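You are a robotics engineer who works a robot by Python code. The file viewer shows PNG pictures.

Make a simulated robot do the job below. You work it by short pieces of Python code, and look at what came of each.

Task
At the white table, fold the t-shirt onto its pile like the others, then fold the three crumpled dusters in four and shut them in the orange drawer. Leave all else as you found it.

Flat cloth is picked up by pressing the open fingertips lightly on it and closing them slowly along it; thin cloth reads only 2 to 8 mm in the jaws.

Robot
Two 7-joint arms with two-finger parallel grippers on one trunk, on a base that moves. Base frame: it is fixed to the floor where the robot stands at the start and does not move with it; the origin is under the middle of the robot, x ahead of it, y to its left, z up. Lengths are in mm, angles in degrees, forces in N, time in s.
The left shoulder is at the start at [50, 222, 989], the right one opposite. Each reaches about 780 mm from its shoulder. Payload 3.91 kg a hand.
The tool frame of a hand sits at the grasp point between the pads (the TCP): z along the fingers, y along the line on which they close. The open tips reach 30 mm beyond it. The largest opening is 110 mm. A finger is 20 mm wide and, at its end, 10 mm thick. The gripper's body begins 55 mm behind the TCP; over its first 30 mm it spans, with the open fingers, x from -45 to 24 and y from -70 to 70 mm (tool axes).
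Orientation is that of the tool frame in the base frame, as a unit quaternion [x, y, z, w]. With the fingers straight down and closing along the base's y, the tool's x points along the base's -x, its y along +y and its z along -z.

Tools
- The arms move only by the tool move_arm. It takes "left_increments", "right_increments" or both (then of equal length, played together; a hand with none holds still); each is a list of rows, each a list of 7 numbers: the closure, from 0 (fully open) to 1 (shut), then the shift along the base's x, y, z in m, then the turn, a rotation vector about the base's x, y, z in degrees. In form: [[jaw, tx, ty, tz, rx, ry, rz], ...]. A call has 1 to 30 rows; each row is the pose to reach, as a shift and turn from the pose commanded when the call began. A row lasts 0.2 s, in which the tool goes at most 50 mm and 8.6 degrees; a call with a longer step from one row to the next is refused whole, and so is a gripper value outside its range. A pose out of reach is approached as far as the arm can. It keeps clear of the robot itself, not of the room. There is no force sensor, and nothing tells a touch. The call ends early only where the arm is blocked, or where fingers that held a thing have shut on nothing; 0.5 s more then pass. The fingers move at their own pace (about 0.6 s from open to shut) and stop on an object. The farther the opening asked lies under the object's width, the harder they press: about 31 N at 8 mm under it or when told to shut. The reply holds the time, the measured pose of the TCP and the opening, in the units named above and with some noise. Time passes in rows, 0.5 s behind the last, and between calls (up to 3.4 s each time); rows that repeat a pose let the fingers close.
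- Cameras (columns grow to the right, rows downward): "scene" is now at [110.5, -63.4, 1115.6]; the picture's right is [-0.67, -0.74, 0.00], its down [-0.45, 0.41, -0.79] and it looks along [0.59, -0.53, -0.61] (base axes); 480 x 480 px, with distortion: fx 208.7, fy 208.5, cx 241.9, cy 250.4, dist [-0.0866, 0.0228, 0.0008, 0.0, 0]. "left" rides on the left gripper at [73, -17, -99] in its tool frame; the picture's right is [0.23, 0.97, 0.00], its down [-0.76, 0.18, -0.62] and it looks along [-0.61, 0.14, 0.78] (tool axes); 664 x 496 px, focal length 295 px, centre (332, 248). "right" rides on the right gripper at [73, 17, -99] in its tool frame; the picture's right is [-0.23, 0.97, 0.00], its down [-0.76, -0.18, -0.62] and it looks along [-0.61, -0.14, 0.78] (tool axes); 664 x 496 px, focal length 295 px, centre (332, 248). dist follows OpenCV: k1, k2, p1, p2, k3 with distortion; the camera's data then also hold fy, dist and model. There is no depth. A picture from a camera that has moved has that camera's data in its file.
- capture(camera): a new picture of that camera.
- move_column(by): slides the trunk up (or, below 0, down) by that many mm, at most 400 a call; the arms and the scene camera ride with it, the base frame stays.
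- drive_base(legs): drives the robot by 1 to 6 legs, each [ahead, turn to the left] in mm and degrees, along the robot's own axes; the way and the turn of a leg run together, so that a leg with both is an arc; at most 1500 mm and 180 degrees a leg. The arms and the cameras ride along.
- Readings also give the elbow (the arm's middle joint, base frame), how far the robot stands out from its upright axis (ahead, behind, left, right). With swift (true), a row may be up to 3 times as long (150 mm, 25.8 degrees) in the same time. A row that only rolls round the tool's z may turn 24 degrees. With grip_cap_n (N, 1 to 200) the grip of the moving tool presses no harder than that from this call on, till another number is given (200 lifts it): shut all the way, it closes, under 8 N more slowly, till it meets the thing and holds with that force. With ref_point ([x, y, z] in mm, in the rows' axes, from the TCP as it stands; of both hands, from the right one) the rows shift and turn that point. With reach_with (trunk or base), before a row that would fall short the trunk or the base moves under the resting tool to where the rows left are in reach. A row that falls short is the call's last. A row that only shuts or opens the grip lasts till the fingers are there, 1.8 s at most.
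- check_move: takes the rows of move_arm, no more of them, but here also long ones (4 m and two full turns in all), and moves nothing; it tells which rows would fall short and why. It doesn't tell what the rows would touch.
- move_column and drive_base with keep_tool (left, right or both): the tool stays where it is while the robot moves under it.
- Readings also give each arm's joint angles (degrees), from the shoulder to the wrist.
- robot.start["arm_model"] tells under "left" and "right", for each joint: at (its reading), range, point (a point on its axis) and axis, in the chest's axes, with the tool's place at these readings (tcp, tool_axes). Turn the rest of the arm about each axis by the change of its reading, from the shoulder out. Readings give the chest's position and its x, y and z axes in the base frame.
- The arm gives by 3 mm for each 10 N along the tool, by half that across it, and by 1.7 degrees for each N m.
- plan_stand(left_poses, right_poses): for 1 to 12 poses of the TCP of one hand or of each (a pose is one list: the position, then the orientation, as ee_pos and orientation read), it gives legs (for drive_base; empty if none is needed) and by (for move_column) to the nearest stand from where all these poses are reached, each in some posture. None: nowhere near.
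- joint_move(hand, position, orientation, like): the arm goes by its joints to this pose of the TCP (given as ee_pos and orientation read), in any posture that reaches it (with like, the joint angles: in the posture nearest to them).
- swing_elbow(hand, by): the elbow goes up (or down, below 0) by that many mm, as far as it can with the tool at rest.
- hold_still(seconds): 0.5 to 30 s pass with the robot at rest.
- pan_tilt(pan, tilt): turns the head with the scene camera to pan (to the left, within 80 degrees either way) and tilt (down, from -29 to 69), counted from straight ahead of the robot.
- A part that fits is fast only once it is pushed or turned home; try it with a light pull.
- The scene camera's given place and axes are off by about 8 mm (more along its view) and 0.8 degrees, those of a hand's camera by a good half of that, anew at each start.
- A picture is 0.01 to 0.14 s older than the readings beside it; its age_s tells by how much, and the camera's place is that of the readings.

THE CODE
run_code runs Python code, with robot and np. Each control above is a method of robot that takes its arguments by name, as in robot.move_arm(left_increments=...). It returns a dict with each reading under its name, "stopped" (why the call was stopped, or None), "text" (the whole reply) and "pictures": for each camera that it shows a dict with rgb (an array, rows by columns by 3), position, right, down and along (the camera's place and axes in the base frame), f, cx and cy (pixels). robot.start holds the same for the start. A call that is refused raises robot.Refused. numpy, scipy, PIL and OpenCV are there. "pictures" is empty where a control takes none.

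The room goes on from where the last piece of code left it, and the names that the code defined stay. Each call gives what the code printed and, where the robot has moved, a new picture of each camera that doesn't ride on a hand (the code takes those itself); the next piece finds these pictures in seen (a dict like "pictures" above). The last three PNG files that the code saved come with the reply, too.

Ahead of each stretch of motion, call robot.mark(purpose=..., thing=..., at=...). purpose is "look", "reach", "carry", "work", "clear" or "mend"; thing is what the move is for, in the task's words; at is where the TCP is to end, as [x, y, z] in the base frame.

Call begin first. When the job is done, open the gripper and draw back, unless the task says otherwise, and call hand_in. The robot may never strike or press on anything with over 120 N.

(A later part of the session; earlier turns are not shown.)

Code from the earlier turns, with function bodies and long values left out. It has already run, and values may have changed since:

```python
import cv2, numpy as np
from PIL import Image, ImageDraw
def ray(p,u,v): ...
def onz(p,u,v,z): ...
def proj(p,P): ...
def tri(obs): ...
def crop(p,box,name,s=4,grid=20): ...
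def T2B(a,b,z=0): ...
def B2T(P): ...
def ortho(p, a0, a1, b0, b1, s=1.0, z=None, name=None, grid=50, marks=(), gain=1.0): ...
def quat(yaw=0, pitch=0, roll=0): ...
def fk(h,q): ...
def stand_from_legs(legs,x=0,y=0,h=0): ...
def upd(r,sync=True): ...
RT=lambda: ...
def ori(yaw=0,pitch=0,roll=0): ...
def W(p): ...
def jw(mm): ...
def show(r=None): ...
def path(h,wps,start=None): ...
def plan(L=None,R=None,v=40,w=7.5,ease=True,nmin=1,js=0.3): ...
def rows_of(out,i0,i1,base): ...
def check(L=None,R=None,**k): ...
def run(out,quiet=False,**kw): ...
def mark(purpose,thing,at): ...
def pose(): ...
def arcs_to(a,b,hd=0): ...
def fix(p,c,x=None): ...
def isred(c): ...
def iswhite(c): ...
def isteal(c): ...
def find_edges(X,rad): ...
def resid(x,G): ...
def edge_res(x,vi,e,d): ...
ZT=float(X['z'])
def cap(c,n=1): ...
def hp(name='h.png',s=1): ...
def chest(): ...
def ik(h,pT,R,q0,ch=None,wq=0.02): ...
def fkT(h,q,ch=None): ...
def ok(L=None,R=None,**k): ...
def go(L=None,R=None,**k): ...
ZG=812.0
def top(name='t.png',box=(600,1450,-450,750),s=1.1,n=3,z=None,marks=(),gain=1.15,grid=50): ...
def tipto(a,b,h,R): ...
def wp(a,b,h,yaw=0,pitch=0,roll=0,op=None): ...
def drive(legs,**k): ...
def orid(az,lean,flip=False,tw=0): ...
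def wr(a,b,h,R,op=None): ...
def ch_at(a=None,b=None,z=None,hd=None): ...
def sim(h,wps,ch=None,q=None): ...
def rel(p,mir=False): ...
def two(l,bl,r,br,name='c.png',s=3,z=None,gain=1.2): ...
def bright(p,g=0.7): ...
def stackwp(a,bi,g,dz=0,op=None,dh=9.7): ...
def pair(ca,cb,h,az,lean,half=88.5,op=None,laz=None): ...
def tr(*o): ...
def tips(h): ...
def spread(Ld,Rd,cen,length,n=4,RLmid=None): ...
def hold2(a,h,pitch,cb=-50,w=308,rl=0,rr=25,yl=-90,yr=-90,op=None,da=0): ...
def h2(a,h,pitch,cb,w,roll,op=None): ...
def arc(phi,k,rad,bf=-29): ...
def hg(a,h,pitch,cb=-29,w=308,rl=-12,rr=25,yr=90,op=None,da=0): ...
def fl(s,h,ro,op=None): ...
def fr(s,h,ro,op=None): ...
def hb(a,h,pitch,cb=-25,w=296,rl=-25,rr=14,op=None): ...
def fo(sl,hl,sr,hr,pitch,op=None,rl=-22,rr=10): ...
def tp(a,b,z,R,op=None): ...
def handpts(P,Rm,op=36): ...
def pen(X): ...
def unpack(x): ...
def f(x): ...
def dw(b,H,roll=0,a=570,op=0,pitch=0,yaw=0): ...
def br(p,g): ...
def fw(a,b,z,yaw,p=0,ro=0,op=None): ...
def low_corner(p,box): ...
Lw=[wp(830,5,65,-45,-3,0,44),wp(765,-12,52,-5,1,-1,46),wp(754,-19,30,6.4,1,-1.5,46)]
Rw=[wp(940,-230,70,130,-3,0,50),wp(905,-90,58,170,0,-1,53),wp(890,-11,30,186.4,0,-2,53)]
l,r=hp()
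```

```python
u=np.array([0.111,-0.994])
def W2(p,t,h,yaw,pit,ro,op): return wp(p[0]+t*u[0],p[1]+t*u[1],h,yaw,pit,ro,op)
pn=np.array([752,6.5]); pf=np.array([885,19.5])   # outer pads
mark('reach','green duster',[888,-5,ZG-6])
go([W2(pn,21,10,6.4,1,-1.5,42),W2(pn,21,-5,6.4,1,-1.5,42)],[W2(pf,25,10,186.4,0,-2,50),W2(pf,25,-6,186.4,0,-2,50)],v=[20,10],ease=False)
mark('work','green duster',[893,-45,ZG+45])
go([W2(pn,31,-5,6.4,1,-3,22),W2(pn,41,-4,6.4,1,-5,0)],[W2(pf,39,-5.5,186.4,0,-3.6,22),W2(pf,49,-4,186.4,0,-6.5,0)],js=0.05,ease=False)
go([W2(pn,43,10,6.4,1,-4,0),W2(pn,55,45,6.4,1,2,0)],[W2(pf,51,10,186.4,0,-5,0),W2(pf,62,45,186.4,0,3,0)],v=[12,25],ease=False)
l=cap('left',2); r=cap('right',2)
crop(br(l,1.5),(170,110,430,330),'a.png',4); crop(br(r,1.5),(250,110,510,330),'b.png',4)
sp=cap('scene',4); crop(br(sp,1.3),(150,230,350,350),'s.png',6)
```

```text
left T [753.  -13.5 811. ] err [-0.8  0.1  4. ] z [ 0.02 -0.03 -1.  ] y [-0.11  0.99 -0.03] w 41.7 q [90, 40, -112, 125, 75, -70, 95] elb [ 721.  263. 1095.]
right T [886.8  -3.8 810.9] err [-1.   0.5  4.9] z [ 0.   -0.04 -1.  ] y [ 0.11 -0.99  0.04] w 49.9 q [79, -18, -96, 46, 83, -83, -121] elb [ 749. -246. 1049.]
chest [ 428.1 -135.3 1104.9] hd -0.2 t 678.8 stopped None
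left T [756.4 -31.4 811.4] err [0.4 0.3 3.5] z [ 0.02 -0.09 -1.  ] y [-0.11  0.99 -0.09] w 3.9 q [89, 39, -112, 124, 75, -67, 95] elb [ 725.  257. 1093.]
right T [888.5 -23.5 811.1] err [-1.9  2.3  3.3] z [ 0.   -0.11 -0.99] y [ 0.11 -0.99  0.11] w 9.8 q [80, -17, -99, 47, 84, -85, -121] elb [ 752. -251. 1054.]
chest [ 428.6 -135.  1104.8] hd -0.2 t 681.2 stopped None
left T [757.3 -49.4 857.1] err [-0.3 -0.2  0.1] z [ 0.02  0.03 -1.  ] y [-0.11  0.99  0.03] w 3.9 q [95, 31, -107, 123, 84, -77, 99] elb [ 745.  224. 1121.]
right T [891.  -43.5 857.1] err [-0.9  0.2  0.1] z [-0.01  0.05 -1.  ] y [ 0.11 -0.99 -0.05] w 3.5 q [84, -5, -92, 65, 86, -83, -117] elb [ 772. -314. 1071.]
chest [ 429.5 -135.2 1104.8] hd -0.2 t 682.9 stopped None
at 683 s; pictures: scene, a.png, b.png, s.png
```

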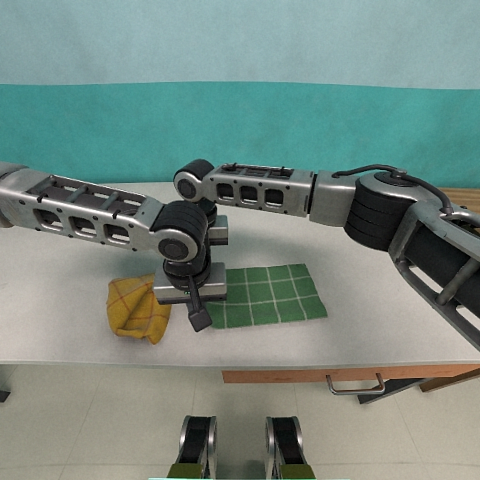

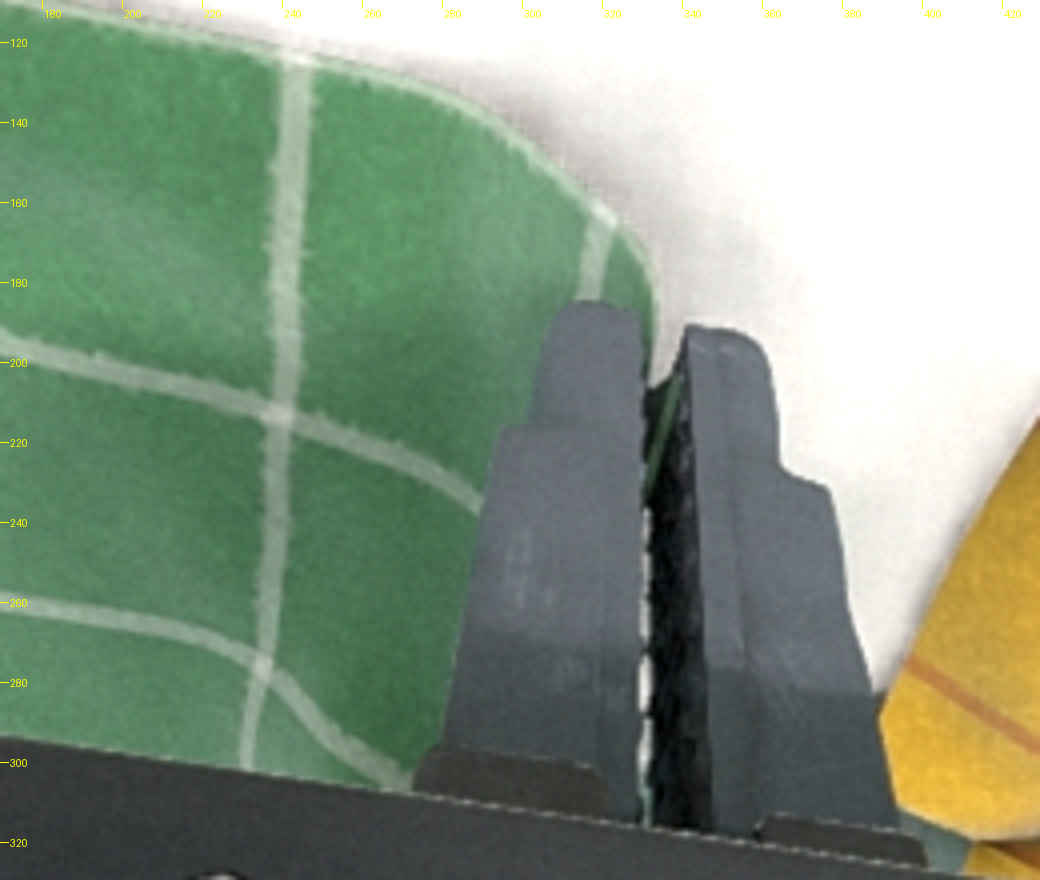

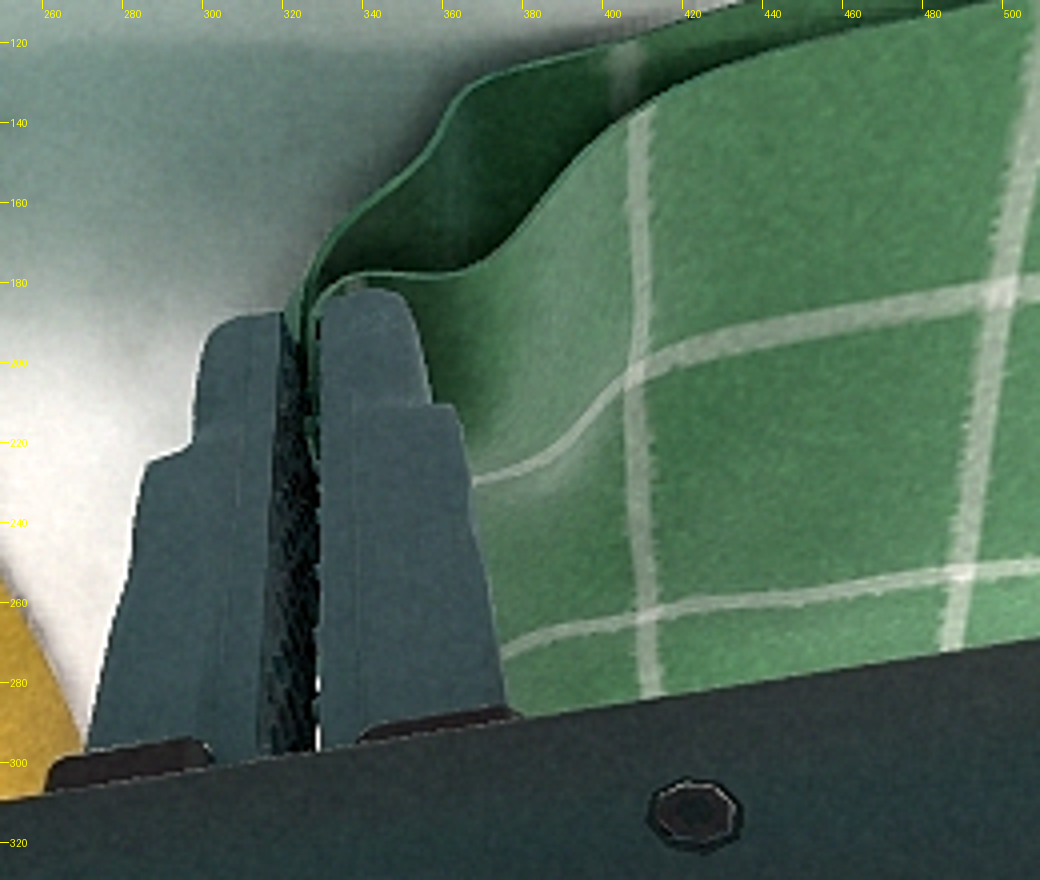

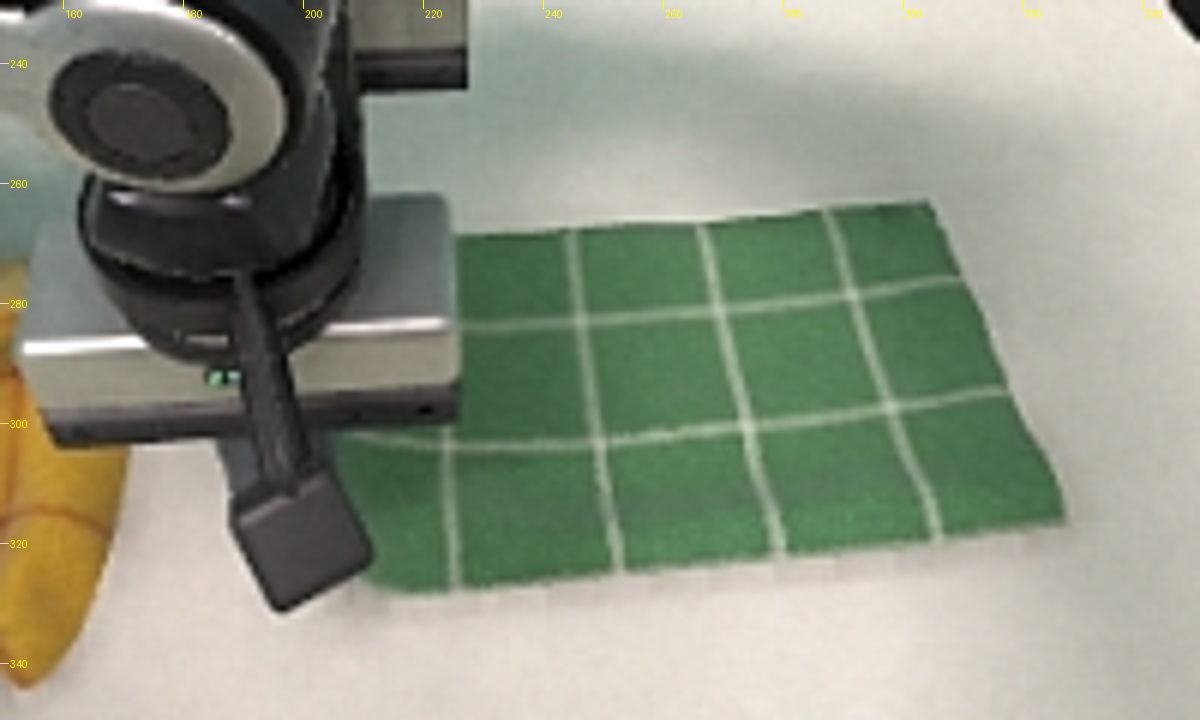

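```python
Lw=[W2(pn,t,h,6.4,1,ro,0) for t,h,ro in [(98,82,10),(132,103,16),(170,116,18),(216,86,16),(258,50,13),(284,27,10)]]
Rw=[W2(pf,t,h,186.4,0,ro,0) for t,h,ro in [(100,78,11),(135,98,18),(170,106,22),(208,84,25),(246,52,27),(271,28,28)]]
sim('left',Lw+[W2(pn,309,10,6.4,1,8,0),W2(pn,350,20,6.4,1,-2,0)])
mark('work','green duster',[915,-250,ZG+28])
go(Lw,Rw,v=22)
l=cap('left',2); r=cap('right',2)
two(l,(730,870,-360,-140),r,(840,980,-360,-140),s=3.2,z=ZT+4,gain=1.4)
sp=top(box=(700,1000,-400,-100),s=3,n=4)
l,r=hp()
```

```text
left [762. -96. 894.] [  99   17 -103  114   94  -87  102] err 0.0 elb [ 768.  152. 1145.] wr [ 759. -129. 1081.]
left [ 766. -133.  914.] [ 101    6 -102  104   99  -93  103] err 0.0 elb [ 774.   97. 1157.] wr [ 763. -185. 1096.]
left [ 770. -172.  927.] [ 101   -3 -100   94  101  -97  101] err 0.0 elb [ 771.   53. 1160.] wr [ 767. -230. 1107.]
left [ 775. -216.  897.] [  98  -10 -102   84   99  -94  100] err 0.0 elb [ 767.   14. 1139.] wr [ 772. -269. 1079.]
left [ 780. -257.  861.] [  93  -17 -104   74   96  -89   97] err 0.0 elb [ 759.  -19. 1113.] wr [ 777. -299. 1046.]
left [ 783. -281.  839.] [  89  -20 -106   68   94  -85   95] err 0.0 elb [ 752.  -35. 1096.] wr [ 780. -314. 1026.]
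left [ 786. -305.  822.] [ 79 -23 -97  61  81 -90  92] err 0.1 elb [ 740.  -48. 1051.] wr [ 782. -331. 1010.]
left [ 790. -340.  832.] [ 75 -23 -90  60  75 -86  90] err 0.8 elb [ 737.  -49. 1036.] wr [ 787. -333. 1022.]
left T [ 783.  -281.1  838.4] err [ 0.  -0.1 -0.1] z [ 0.02  0.18 -0.98] y [-0.12  0.98  0.17] w 3.9 q [89, -20, -105, 68, 93, -86, 96] elb [ 752.  -35. 1095.]
right T [ 914.6 -263.8  836.3] err [-0.5  0.2 -0.2] z [-0.    0.47 -0.89] y [ 0.11 -0.88 -0.46] w 3.1 q [70, 42, -80, 88, 96, -67, -146] elb [ 699. -543. 1029.]
chest [ 429.5 -135.1 1105.5] hd -0.2 t 686.5 stopped None
at 687 s; pictures: scene, c.png, t.png, h.png
```

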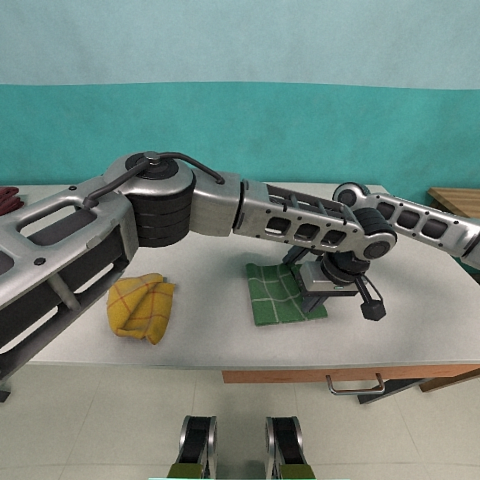

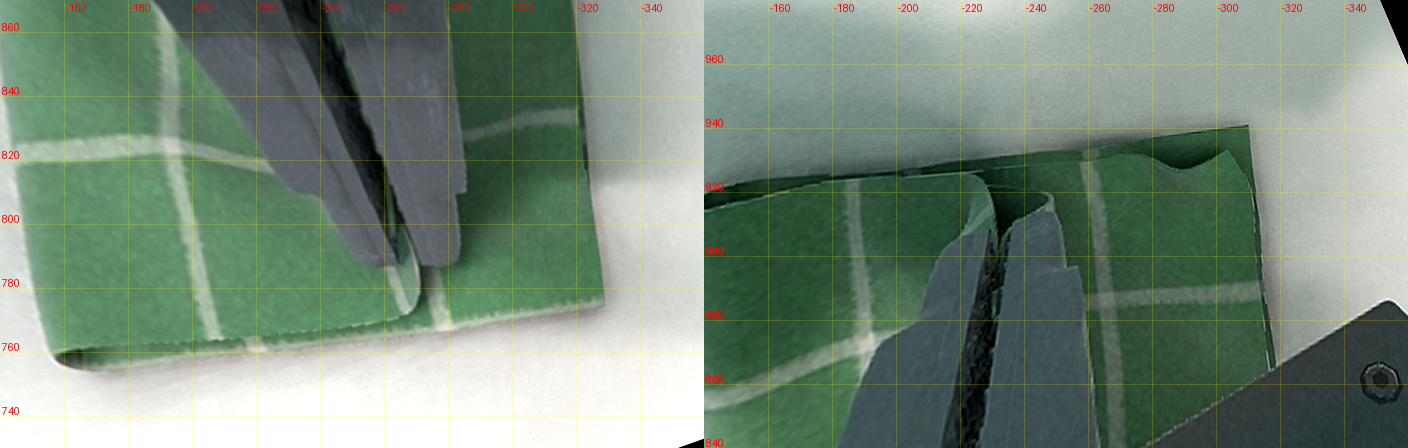

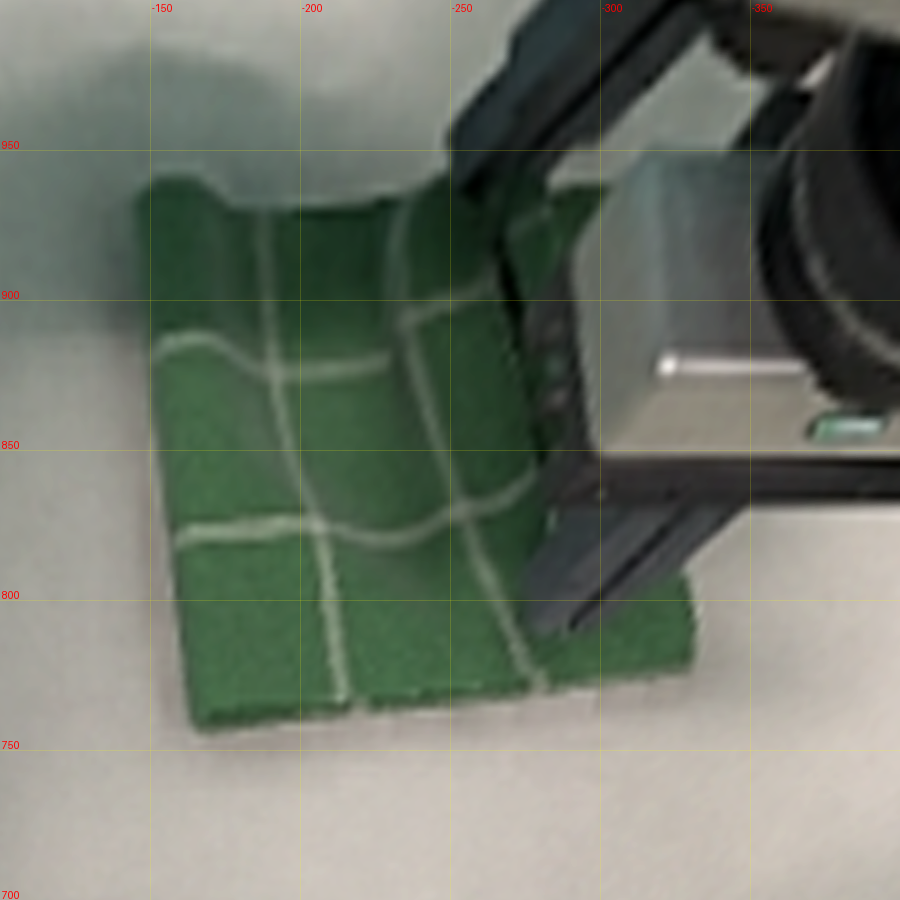

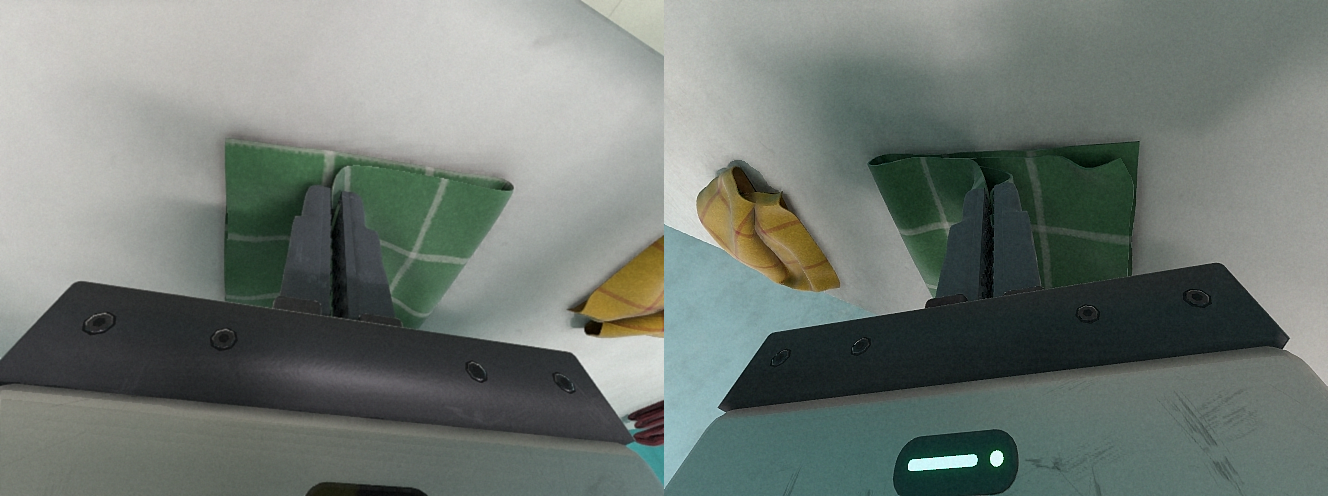

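```python
mark('work','green duster',[918,-276,ZG+11])
go([W2(pn,306,10,6.4,1,6,0)],[W2(pf,297,12,186.4,0,28,0)],v=10,ease=False,quiet=True)
mark('clear','green duster',[800,-290,ZG+70])
Lw=[W2(pn,324,13,6.4,1,1,38),W2(pn,342,18,6.4,1,-4,40),W2(pn,338,45,6.4,1,-6,42),W2(pn,300,80,0,1,-4,45)]
Rw=[W2(pf,319,26,186.4,0,28,50),W2(pf,342,31,186.4,0,27,52),W2(pf,350,55,186.4,0,22,54),W2(pf,345,85,180,0,12,58)]
go(Lw,Rw,v=[12,12,20,28],js=0.15,ease=False)
l=cap('left',2); r=cap('right',2)
two(l,(730,970,-360,-120),r,(730,970,-360,-120),s=3,z=ZT+4,gain=1.4)
l,r=hp()
```

```text
left T [ 784.2 -289.5  892.1] err [-0.6  0.1  0.2] z [ 0.02 -0.07 -1.  ] y [-0.    1.   -0.07] w 44.9 q [93, -11, -98, 81, 93, -78, 92] elb [ 768.   10. 1121.]
right T [ 922.6 -330.   895.9] err [-0.7 -0.3 -0.4] z [ 0.01  0.21 -0.98] y [-0.   -0.98 -0.21] w 58.1 q [81, 45, -82, 90, 92, -83, -136] elb [ 701. -555. 1076.]
chest [ 429.5 -135.3 1109.2] hd -0.2 t 690.4 stopped None
at 690 s; pictures: scene, b.png, c.png, h.png
```

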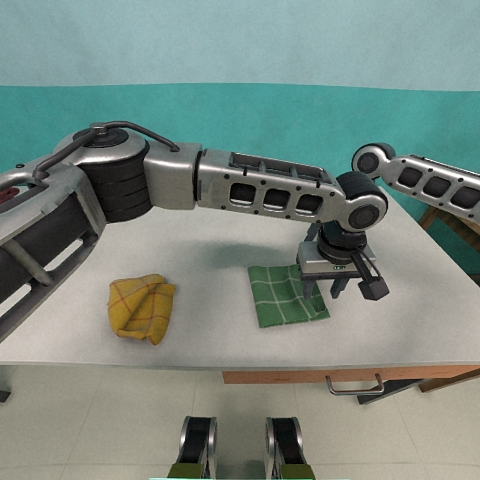

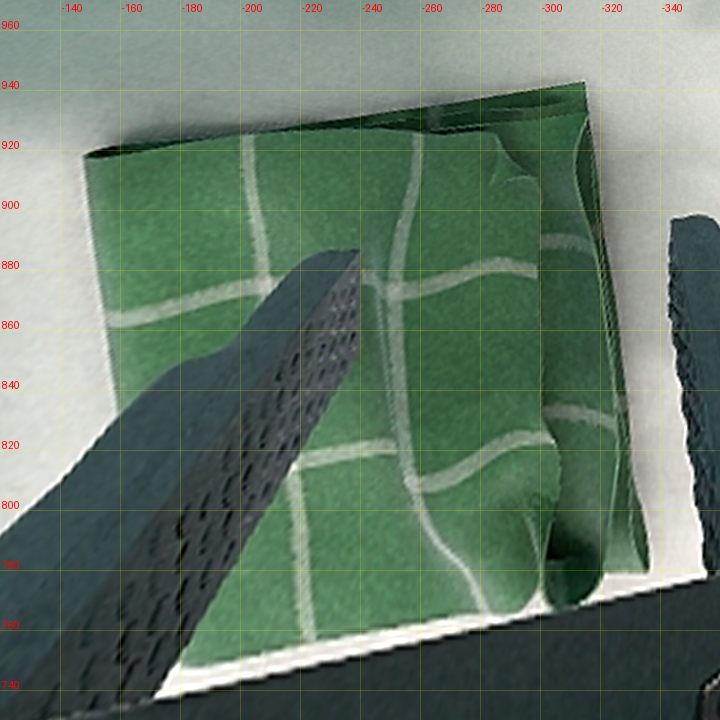

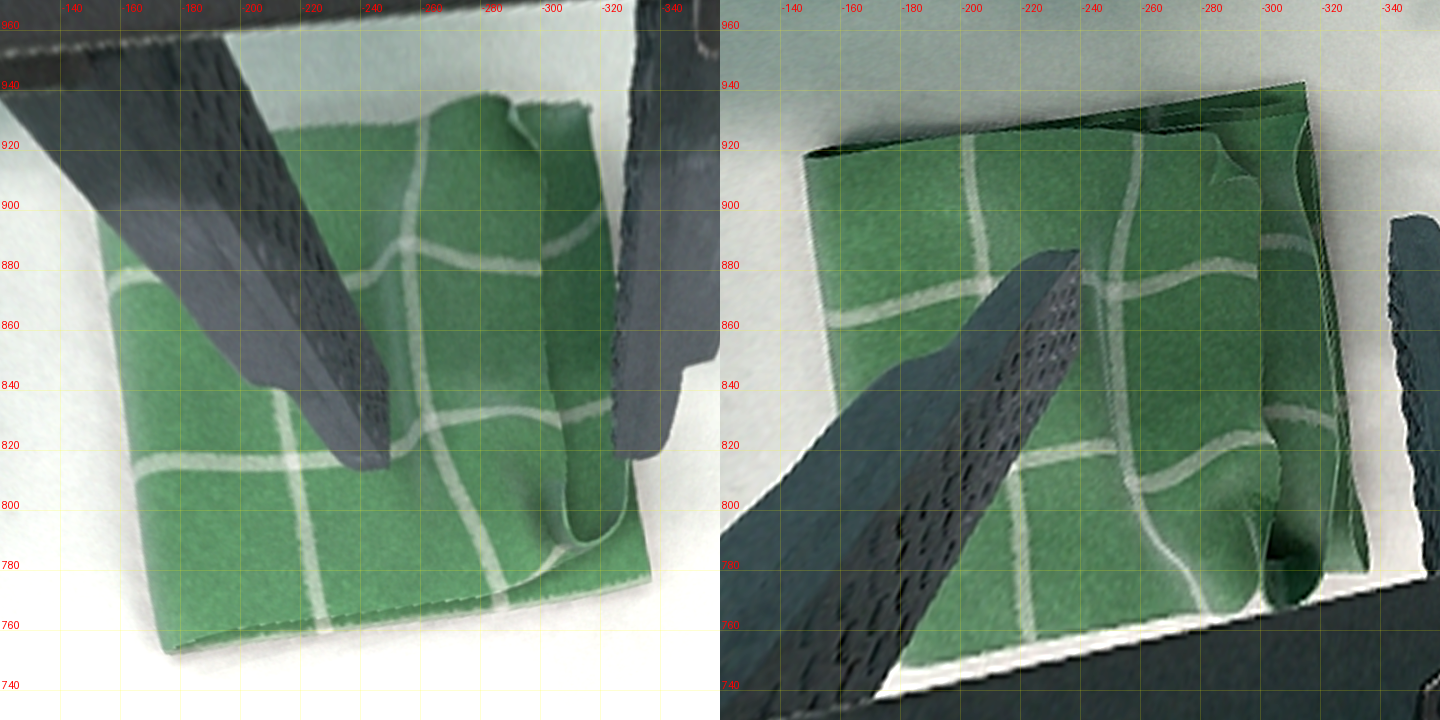

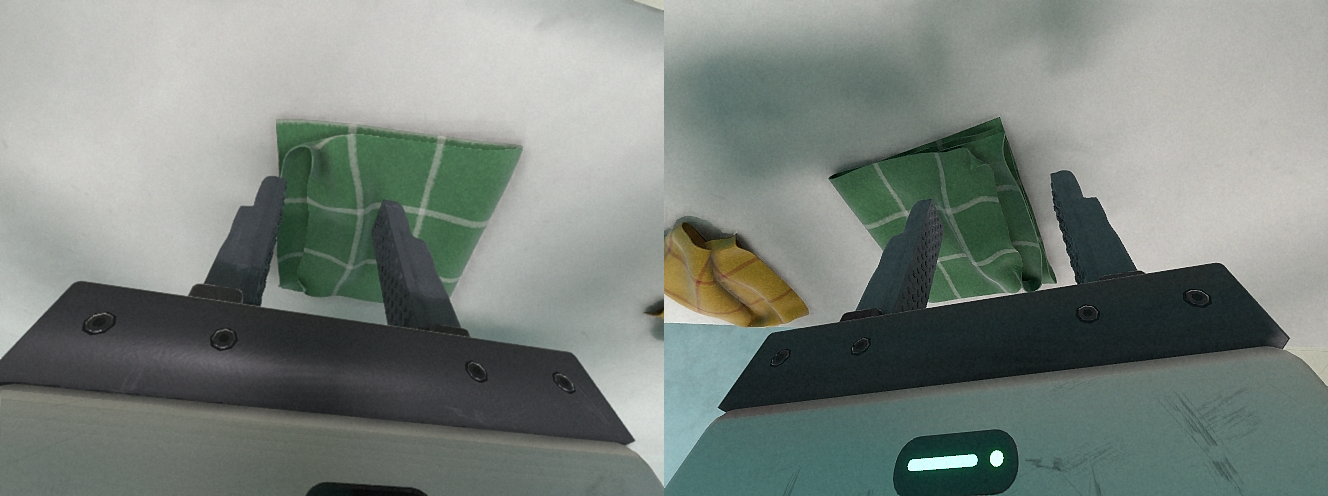

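```python
tr((l,349,263),(r,283,196)) ; tr((l,297,147),(r,366,291))
mark('work','green duster',[853,-298,ZG+5])
Lw=[wp(790,-170,105,-5,0,0,42),wp(800,-20,115,-15,0,0,36),wp(805,60,115,-20,0,0,34),wp(805,70,115,-20,0,0,34)]
Rw=[wp(905,-310,80,155,0,8,70),wp(862,-245,50,115,0,2,92),wp(843,-216,18,97,0,0,98),wp(843,-216,5.5,97,0,0,98)]
go(Lw,Rw,v=[40,40,32,10],quiet=True)
go(None,[wp(853,-298,4.5,97,0,0,98)],v=12,ease=False)
l,r=hp()
sp=top(box=(700,1000,-450,-100),s=3,n=4)
```

```text
[ 886. -256.    2.] [[1.0, 0.7], [1.4, -0.1]]
[ 785. -316.   21.] [[4.4, 2.4], [3.2, 0.5]]
left T [804.6  70.2 926.8] err [-0.4  0.2 -0.2] z [ 0.  0. -1.] y [0.34 0.94 0.  ] w 35.9 q [99, 56, -99, 121, 93, -86, 45] elb [ 664.  321. 1136.]
right T [ 852.1 -297.6  816.6] err [-0.9  0.4  0.1] z [-0.  0. -1.] y [-0.99 -0.12  0.  ] w 97.1 q [74, 42, -90, 104, 76, -83, -34] elb [ 704. -542. 1047.]
chest [ 429.5 -135.1 1109.8] hd -0.2 t 695.4 stopped None
at 695 s; pictures: scene, h.png, t.png
```

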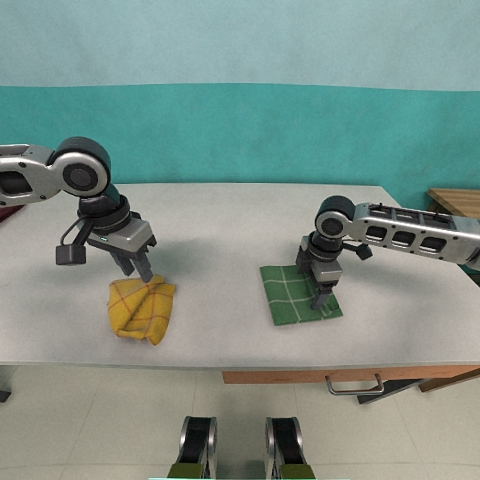

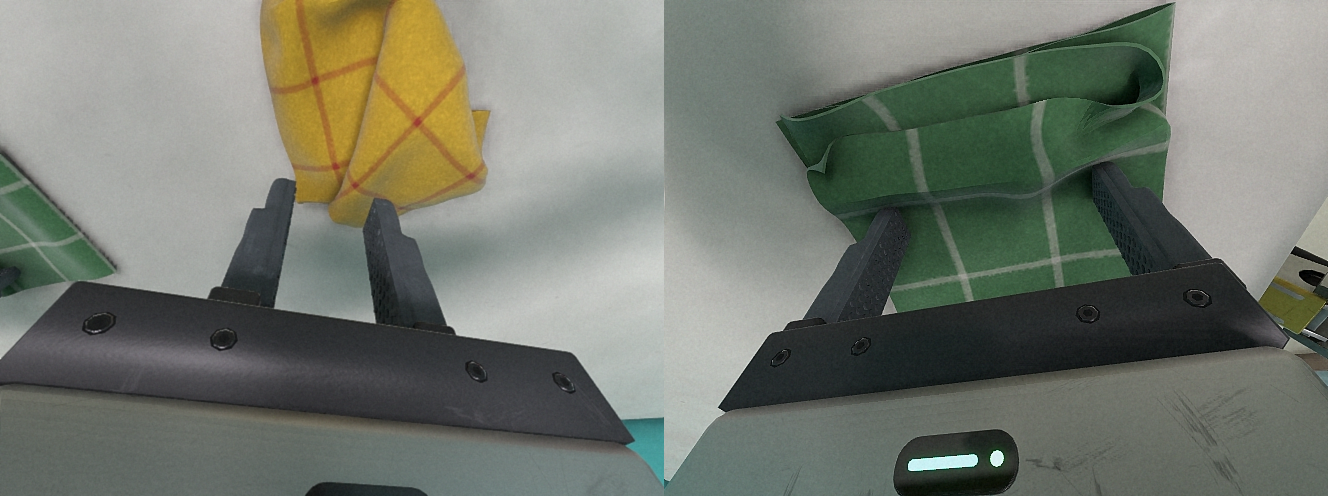

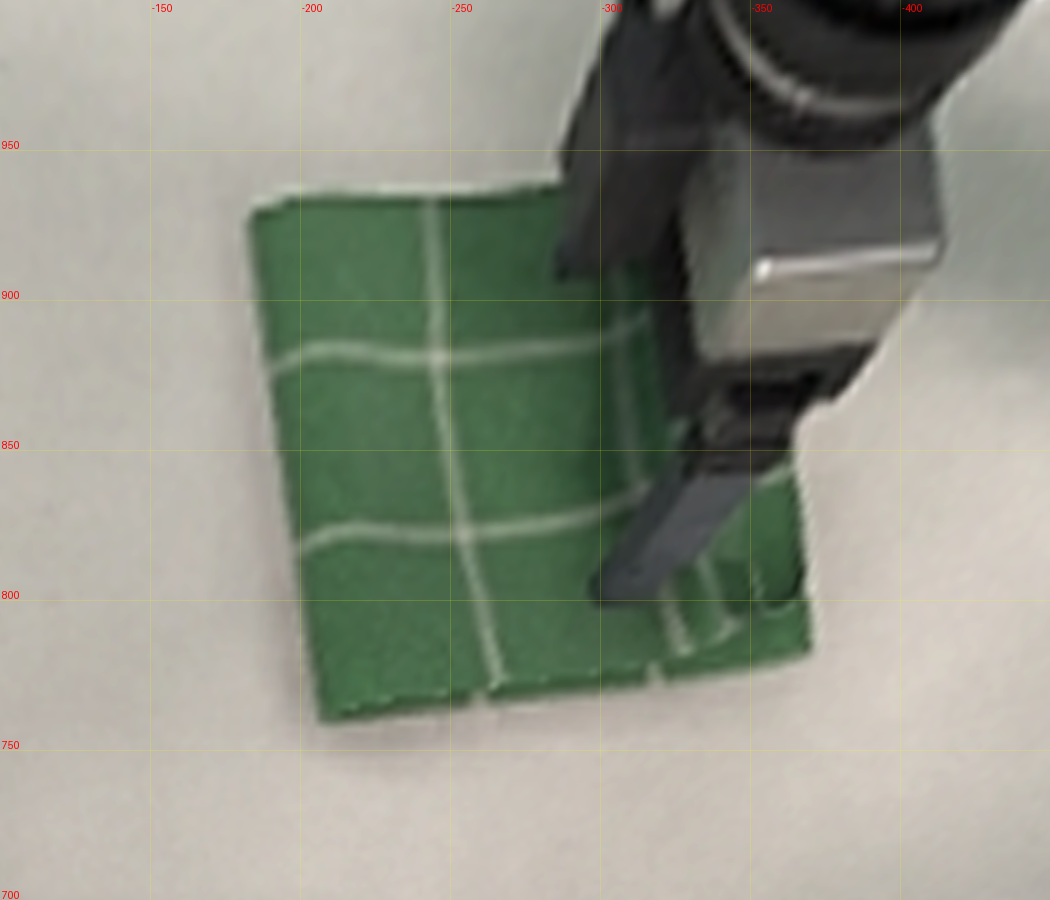

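```python
mark('mend','green duster',[845,-217,ZG+5])
go([wp(825,-90,80,-55,0,-12,15),wp(843,-205,30,-83,0,-22,0),wp(845,-217,3.5,-83,0,-22,0)],None,v=[42,38,12],ease=False)
go(None,[wp(856,-322,4.5,97,0,0,98),wp(860,-356,4.5,97,0,0,102)],v=10,ease=False)
l,r=hp()
```

```text
left T [ 844.8 -205.8  817.1] err [-0.2 -0.1  3.8] z [-0.   -0.38 -0.93] y [ 0.99  0.11 -0.05] w 0.0 q [79, 14, -99, 90, 84, -57, -7] elb [ 769.  138. 1052.]
right T [ 851.9 -297.4  817.1] err [-1.1  0.6  0.6] z [ 0.  0. -1.] y [-0.99 -0.12  0.  ] w 97.1 q [74, 42, -90, 104, 76, -83, -34] elb [ 704. -542. 1048.]
chest [ 428.9 -134.9 1110.6] hd -0.2 t 698.2 stopped None
left T [ 844.8 -206.9  816.9] err [-0.2 -1.1  3.6] z [ 0.   -0.38 -0.93] y [ 0.99  0.11 -0.04] w 0.0 q [79, 14, -99, 90, 84, -57, -7] elb [ 768.  137. 1052.]
right T [ 858.8 -356.5  816.9] err [-1.2 -0.5  0.4] z [-0.  0. -1.] y [-0.99 -0.12  0.  ] w 100.2 q [74, 50, -89, 103, 77, -81, -43] elb [ 675. -574. 1054.]
chest [ 429.  -135.  1110.3] hd -0.2 t 700.0 stopped None
at 700 s; pictures: scene, h.png
```

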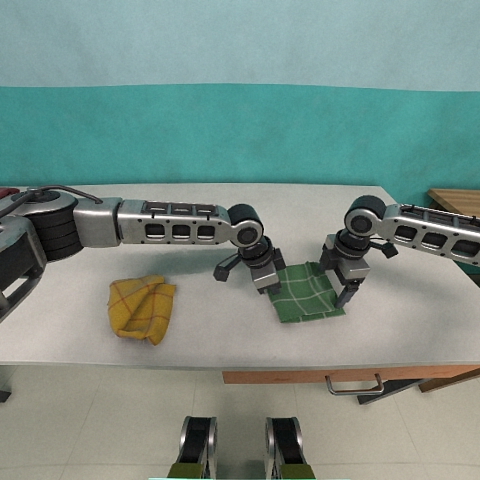

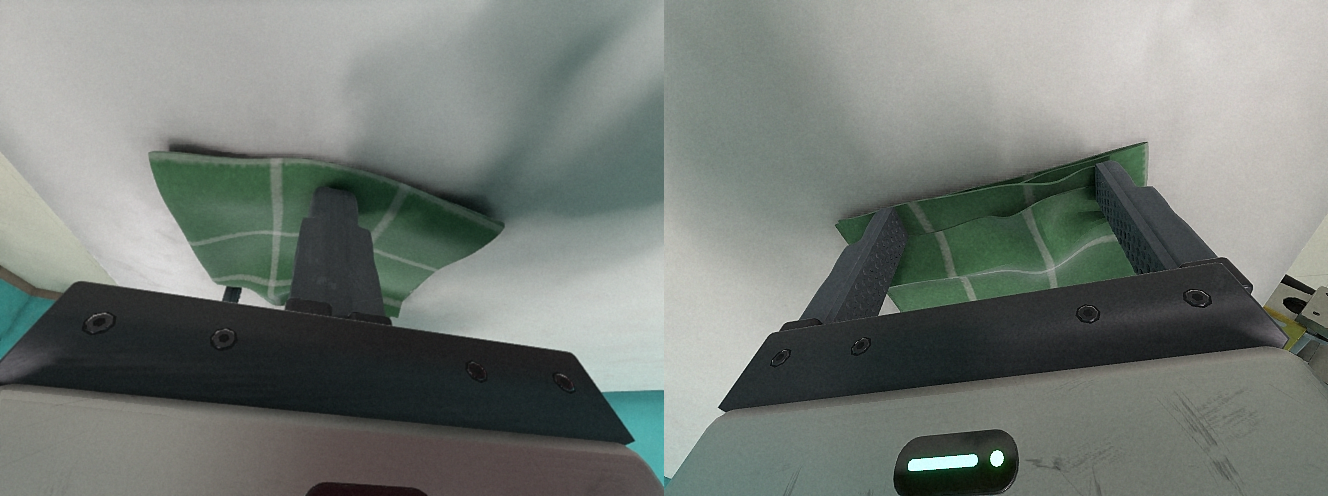

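```python
r=cap('right',3); l=cap('left',3)
crop(br(r,1.6),(150,120,520,330),'a.png',3.5)
sp=cap('scene',8); crop(br(sp,1.4),(260,245,360,335),'s.png',10)
ortho(r,760,960,-400,-240,5,z=ZT+5,name='b.png',grid=20,gain=1.6)
```

```text
at 700 s; pictures: a.png, s.png, b.png
```

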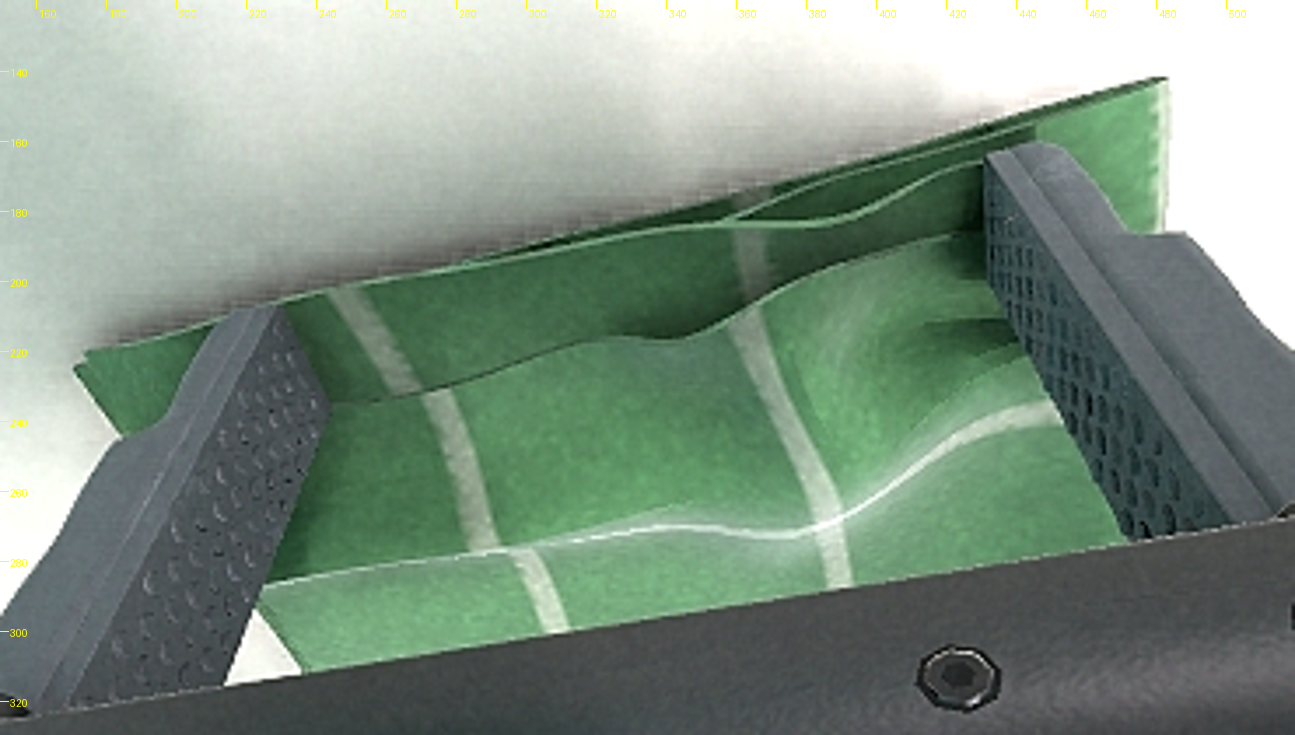

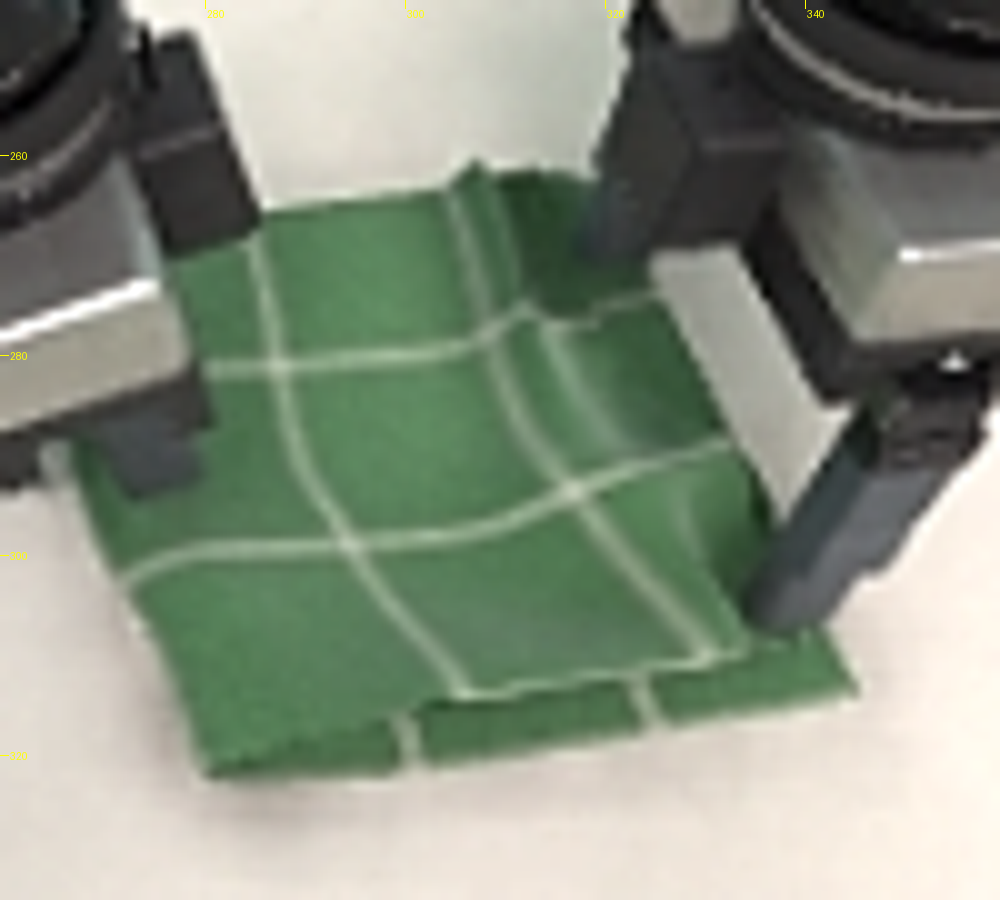

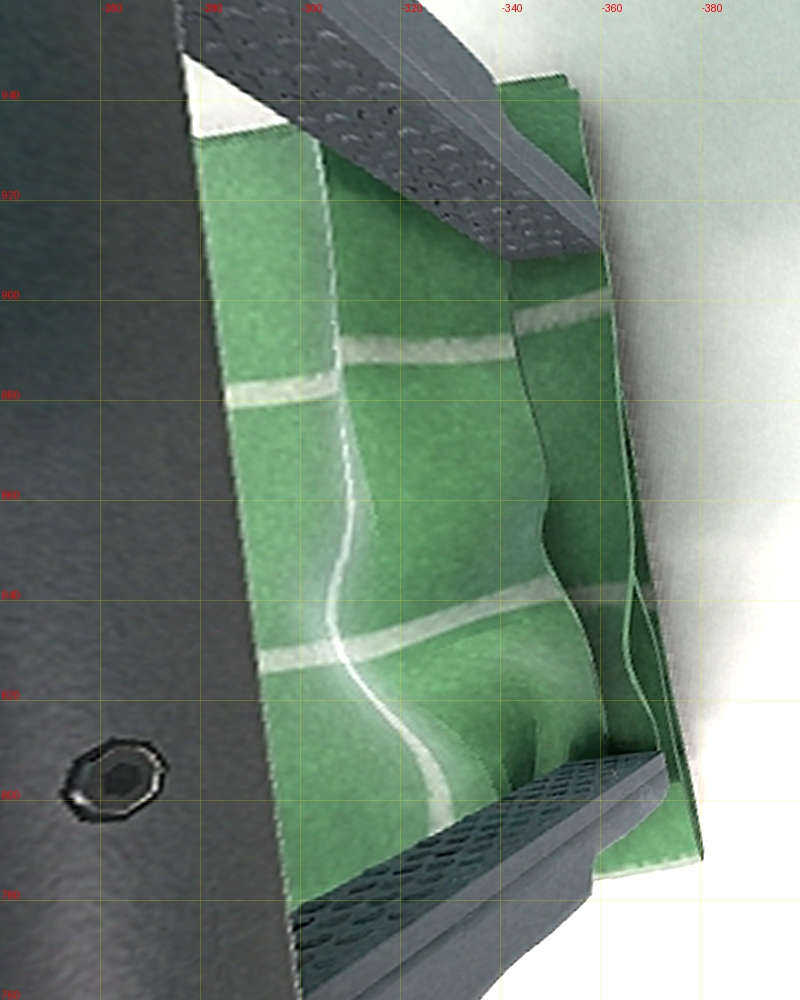

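```python
mark('mend','green duster',[861,-349,ZG+1])
go(None,[wp(860,-348,16,99,0,0,84),wp(859,-333,12,100,0,0,70),wp(859,-332,1.0,100,0,0,70)],v=[12,12,6],ease=False)
go(None,[wp(861,-349,1.0,100,0,0,70)],v=5,ease=False)
r=cap('right',3)
crop(br(r,1.6),(130,60,540,330),'a.png',3)
sp=cap('scene',8); crop(br(sp,1.4),(260,245,360,335),'s.png',10)
```

```text
left T [ 844.8 -206.8  816.9] err [-0.2 -1.   3.6] z [ 0.   -0.38 -0.93] y [ 0.99  0.11 -0.04] w 0.0 q [79, 14, -99, 90, 84, -57, -7] elb [ 768.  137. 1052.]
right T [ 857.9 -331.7  814.7] err [-1.1  0.3  1.7] z [ 0.  0. -1.] y [-0.99 -0.17 -0.  ] w 70.2 q [74, 47, -89, 103, 76, -82, -42] elb [ 688. -561. 1049.]
chest [ 428.8 -135.  1110.4] hd -0.2 t 701.4 stopped None
left T [ 844.8 -207.1  816.9] err [-0.2 -1.4  3.6] z [ 0.   -0.38 -0.93] y [ 0.99  0.11 -0.04] w 0.0 q [79, 14, -99, 90, 84, -57, -7] elb [ 768.  137. 1052.]
right T [ 860.5 -347.6  814.7] err [-0.5  1.4  1.7] z [-0.    0.01 -1.  ] y [-0.99 -0.17 -0.  ] w 70.2 q [73, 49, -88, 103, 77, -81, -45] elb [ 681. -569. 1050.]
chest [ 428.8 -134.9 1110.4] hd -0.2 t 702.6 stopped None
at 703 s; pictures: scene, a.png, s.png
```

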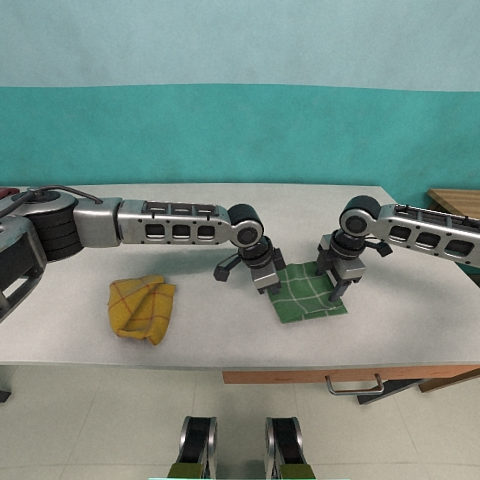

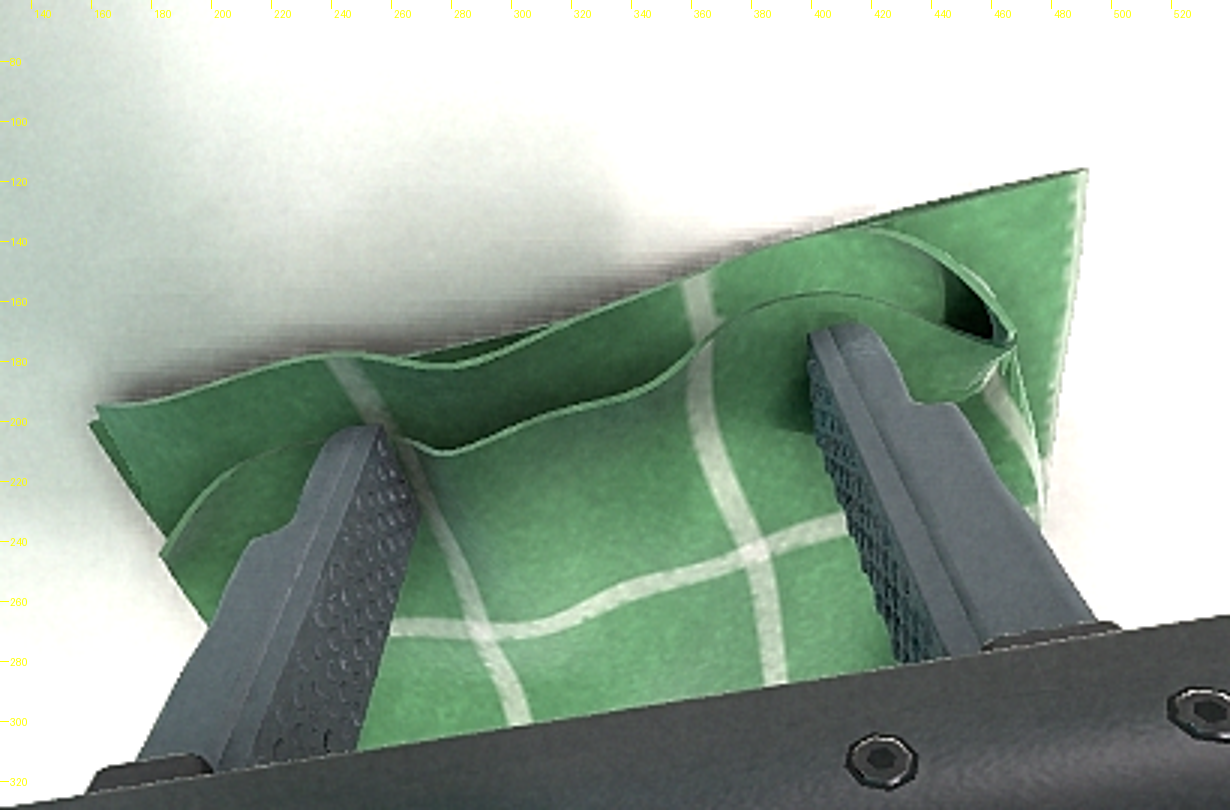

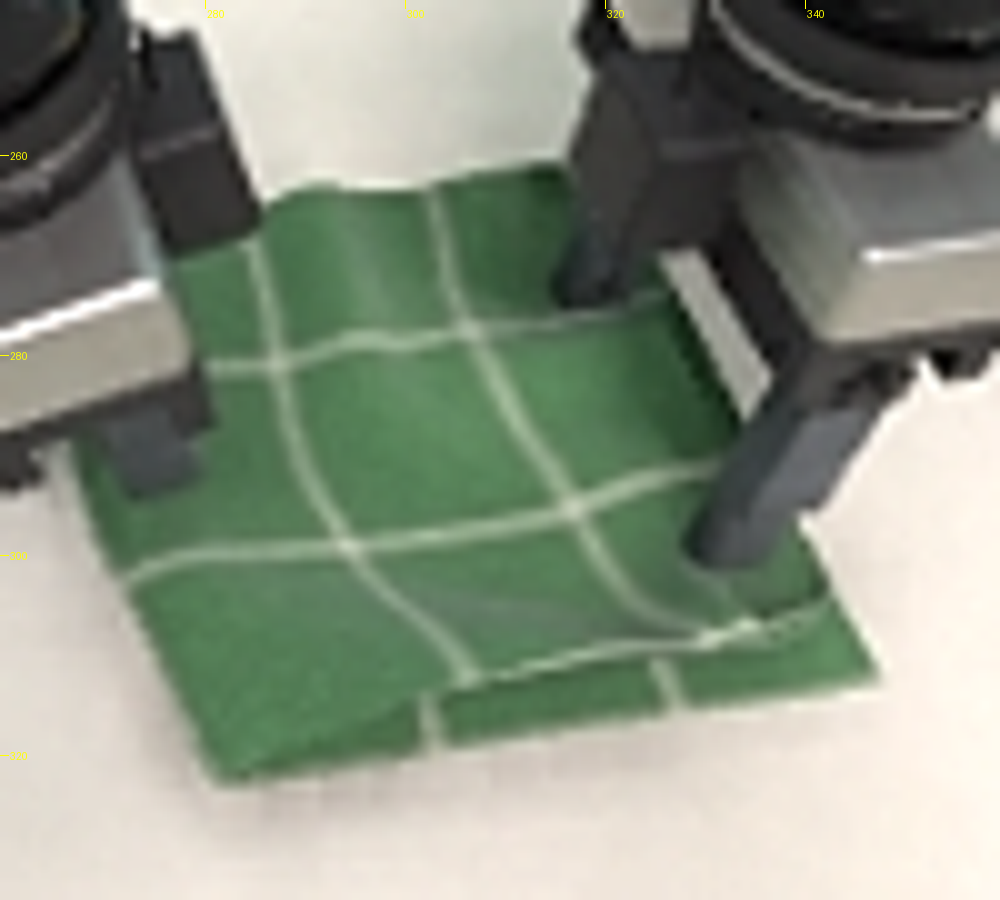

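```python
mark('carry','green duster',[791,-407,ZG+1])
go([wp(845,-208,28,-83,0,-20,0)],None,v=14,ease=False,quiet=True)
go([wp(840,-100,85,-60,0,-8,20),wp(830,10,110,-45,0,0,30)],[wp(826,-378,1.3,96,0,0,70),wp(791,-407,1.3,92,0,0,70)],v=36,quiet=True)
mark('clear','green duster',[820,-330,ZG+110])
go(None,[wp(791,-405,25,92,0,0,70),wp(810,-340,105,70,0,0,50)],v=[18,36])
sp=top(box=(660,960,-470,260),s=1.9,n=6)
l=cap('left',3); r=cap('right',3)
crop(br(l,1.35),(200,0,600,260),'a.png',3); Image.fromarray(br(r,1.3)['rgb']).save('b.png')
```

```text
left T [829.4   9.5 921.9] err [-0.6 -0.5 -0.1] z [ 0.  0. -1.] y [0.71 0.7  0.  ] w 28.5 q [98, 42, -100, 113, 94, -84, 25] elb [ 712.  272. 1141.]
right T [ 809.5 -339.6  917.6] err [-0.5  0.4  0.6] z [ 0. -0. -1.] y [-0.94  0.34 -0.  ] w 50.3 q [84, 55, -83, 119, 88, -93, -6] elb [ 666. -589. 1091.]
chest [ 429.4 -135.2 1110. ] hd -0.2 t 707.5 stopped None
at 707 s; pictures: scene, t.png, a.png, b.png
```

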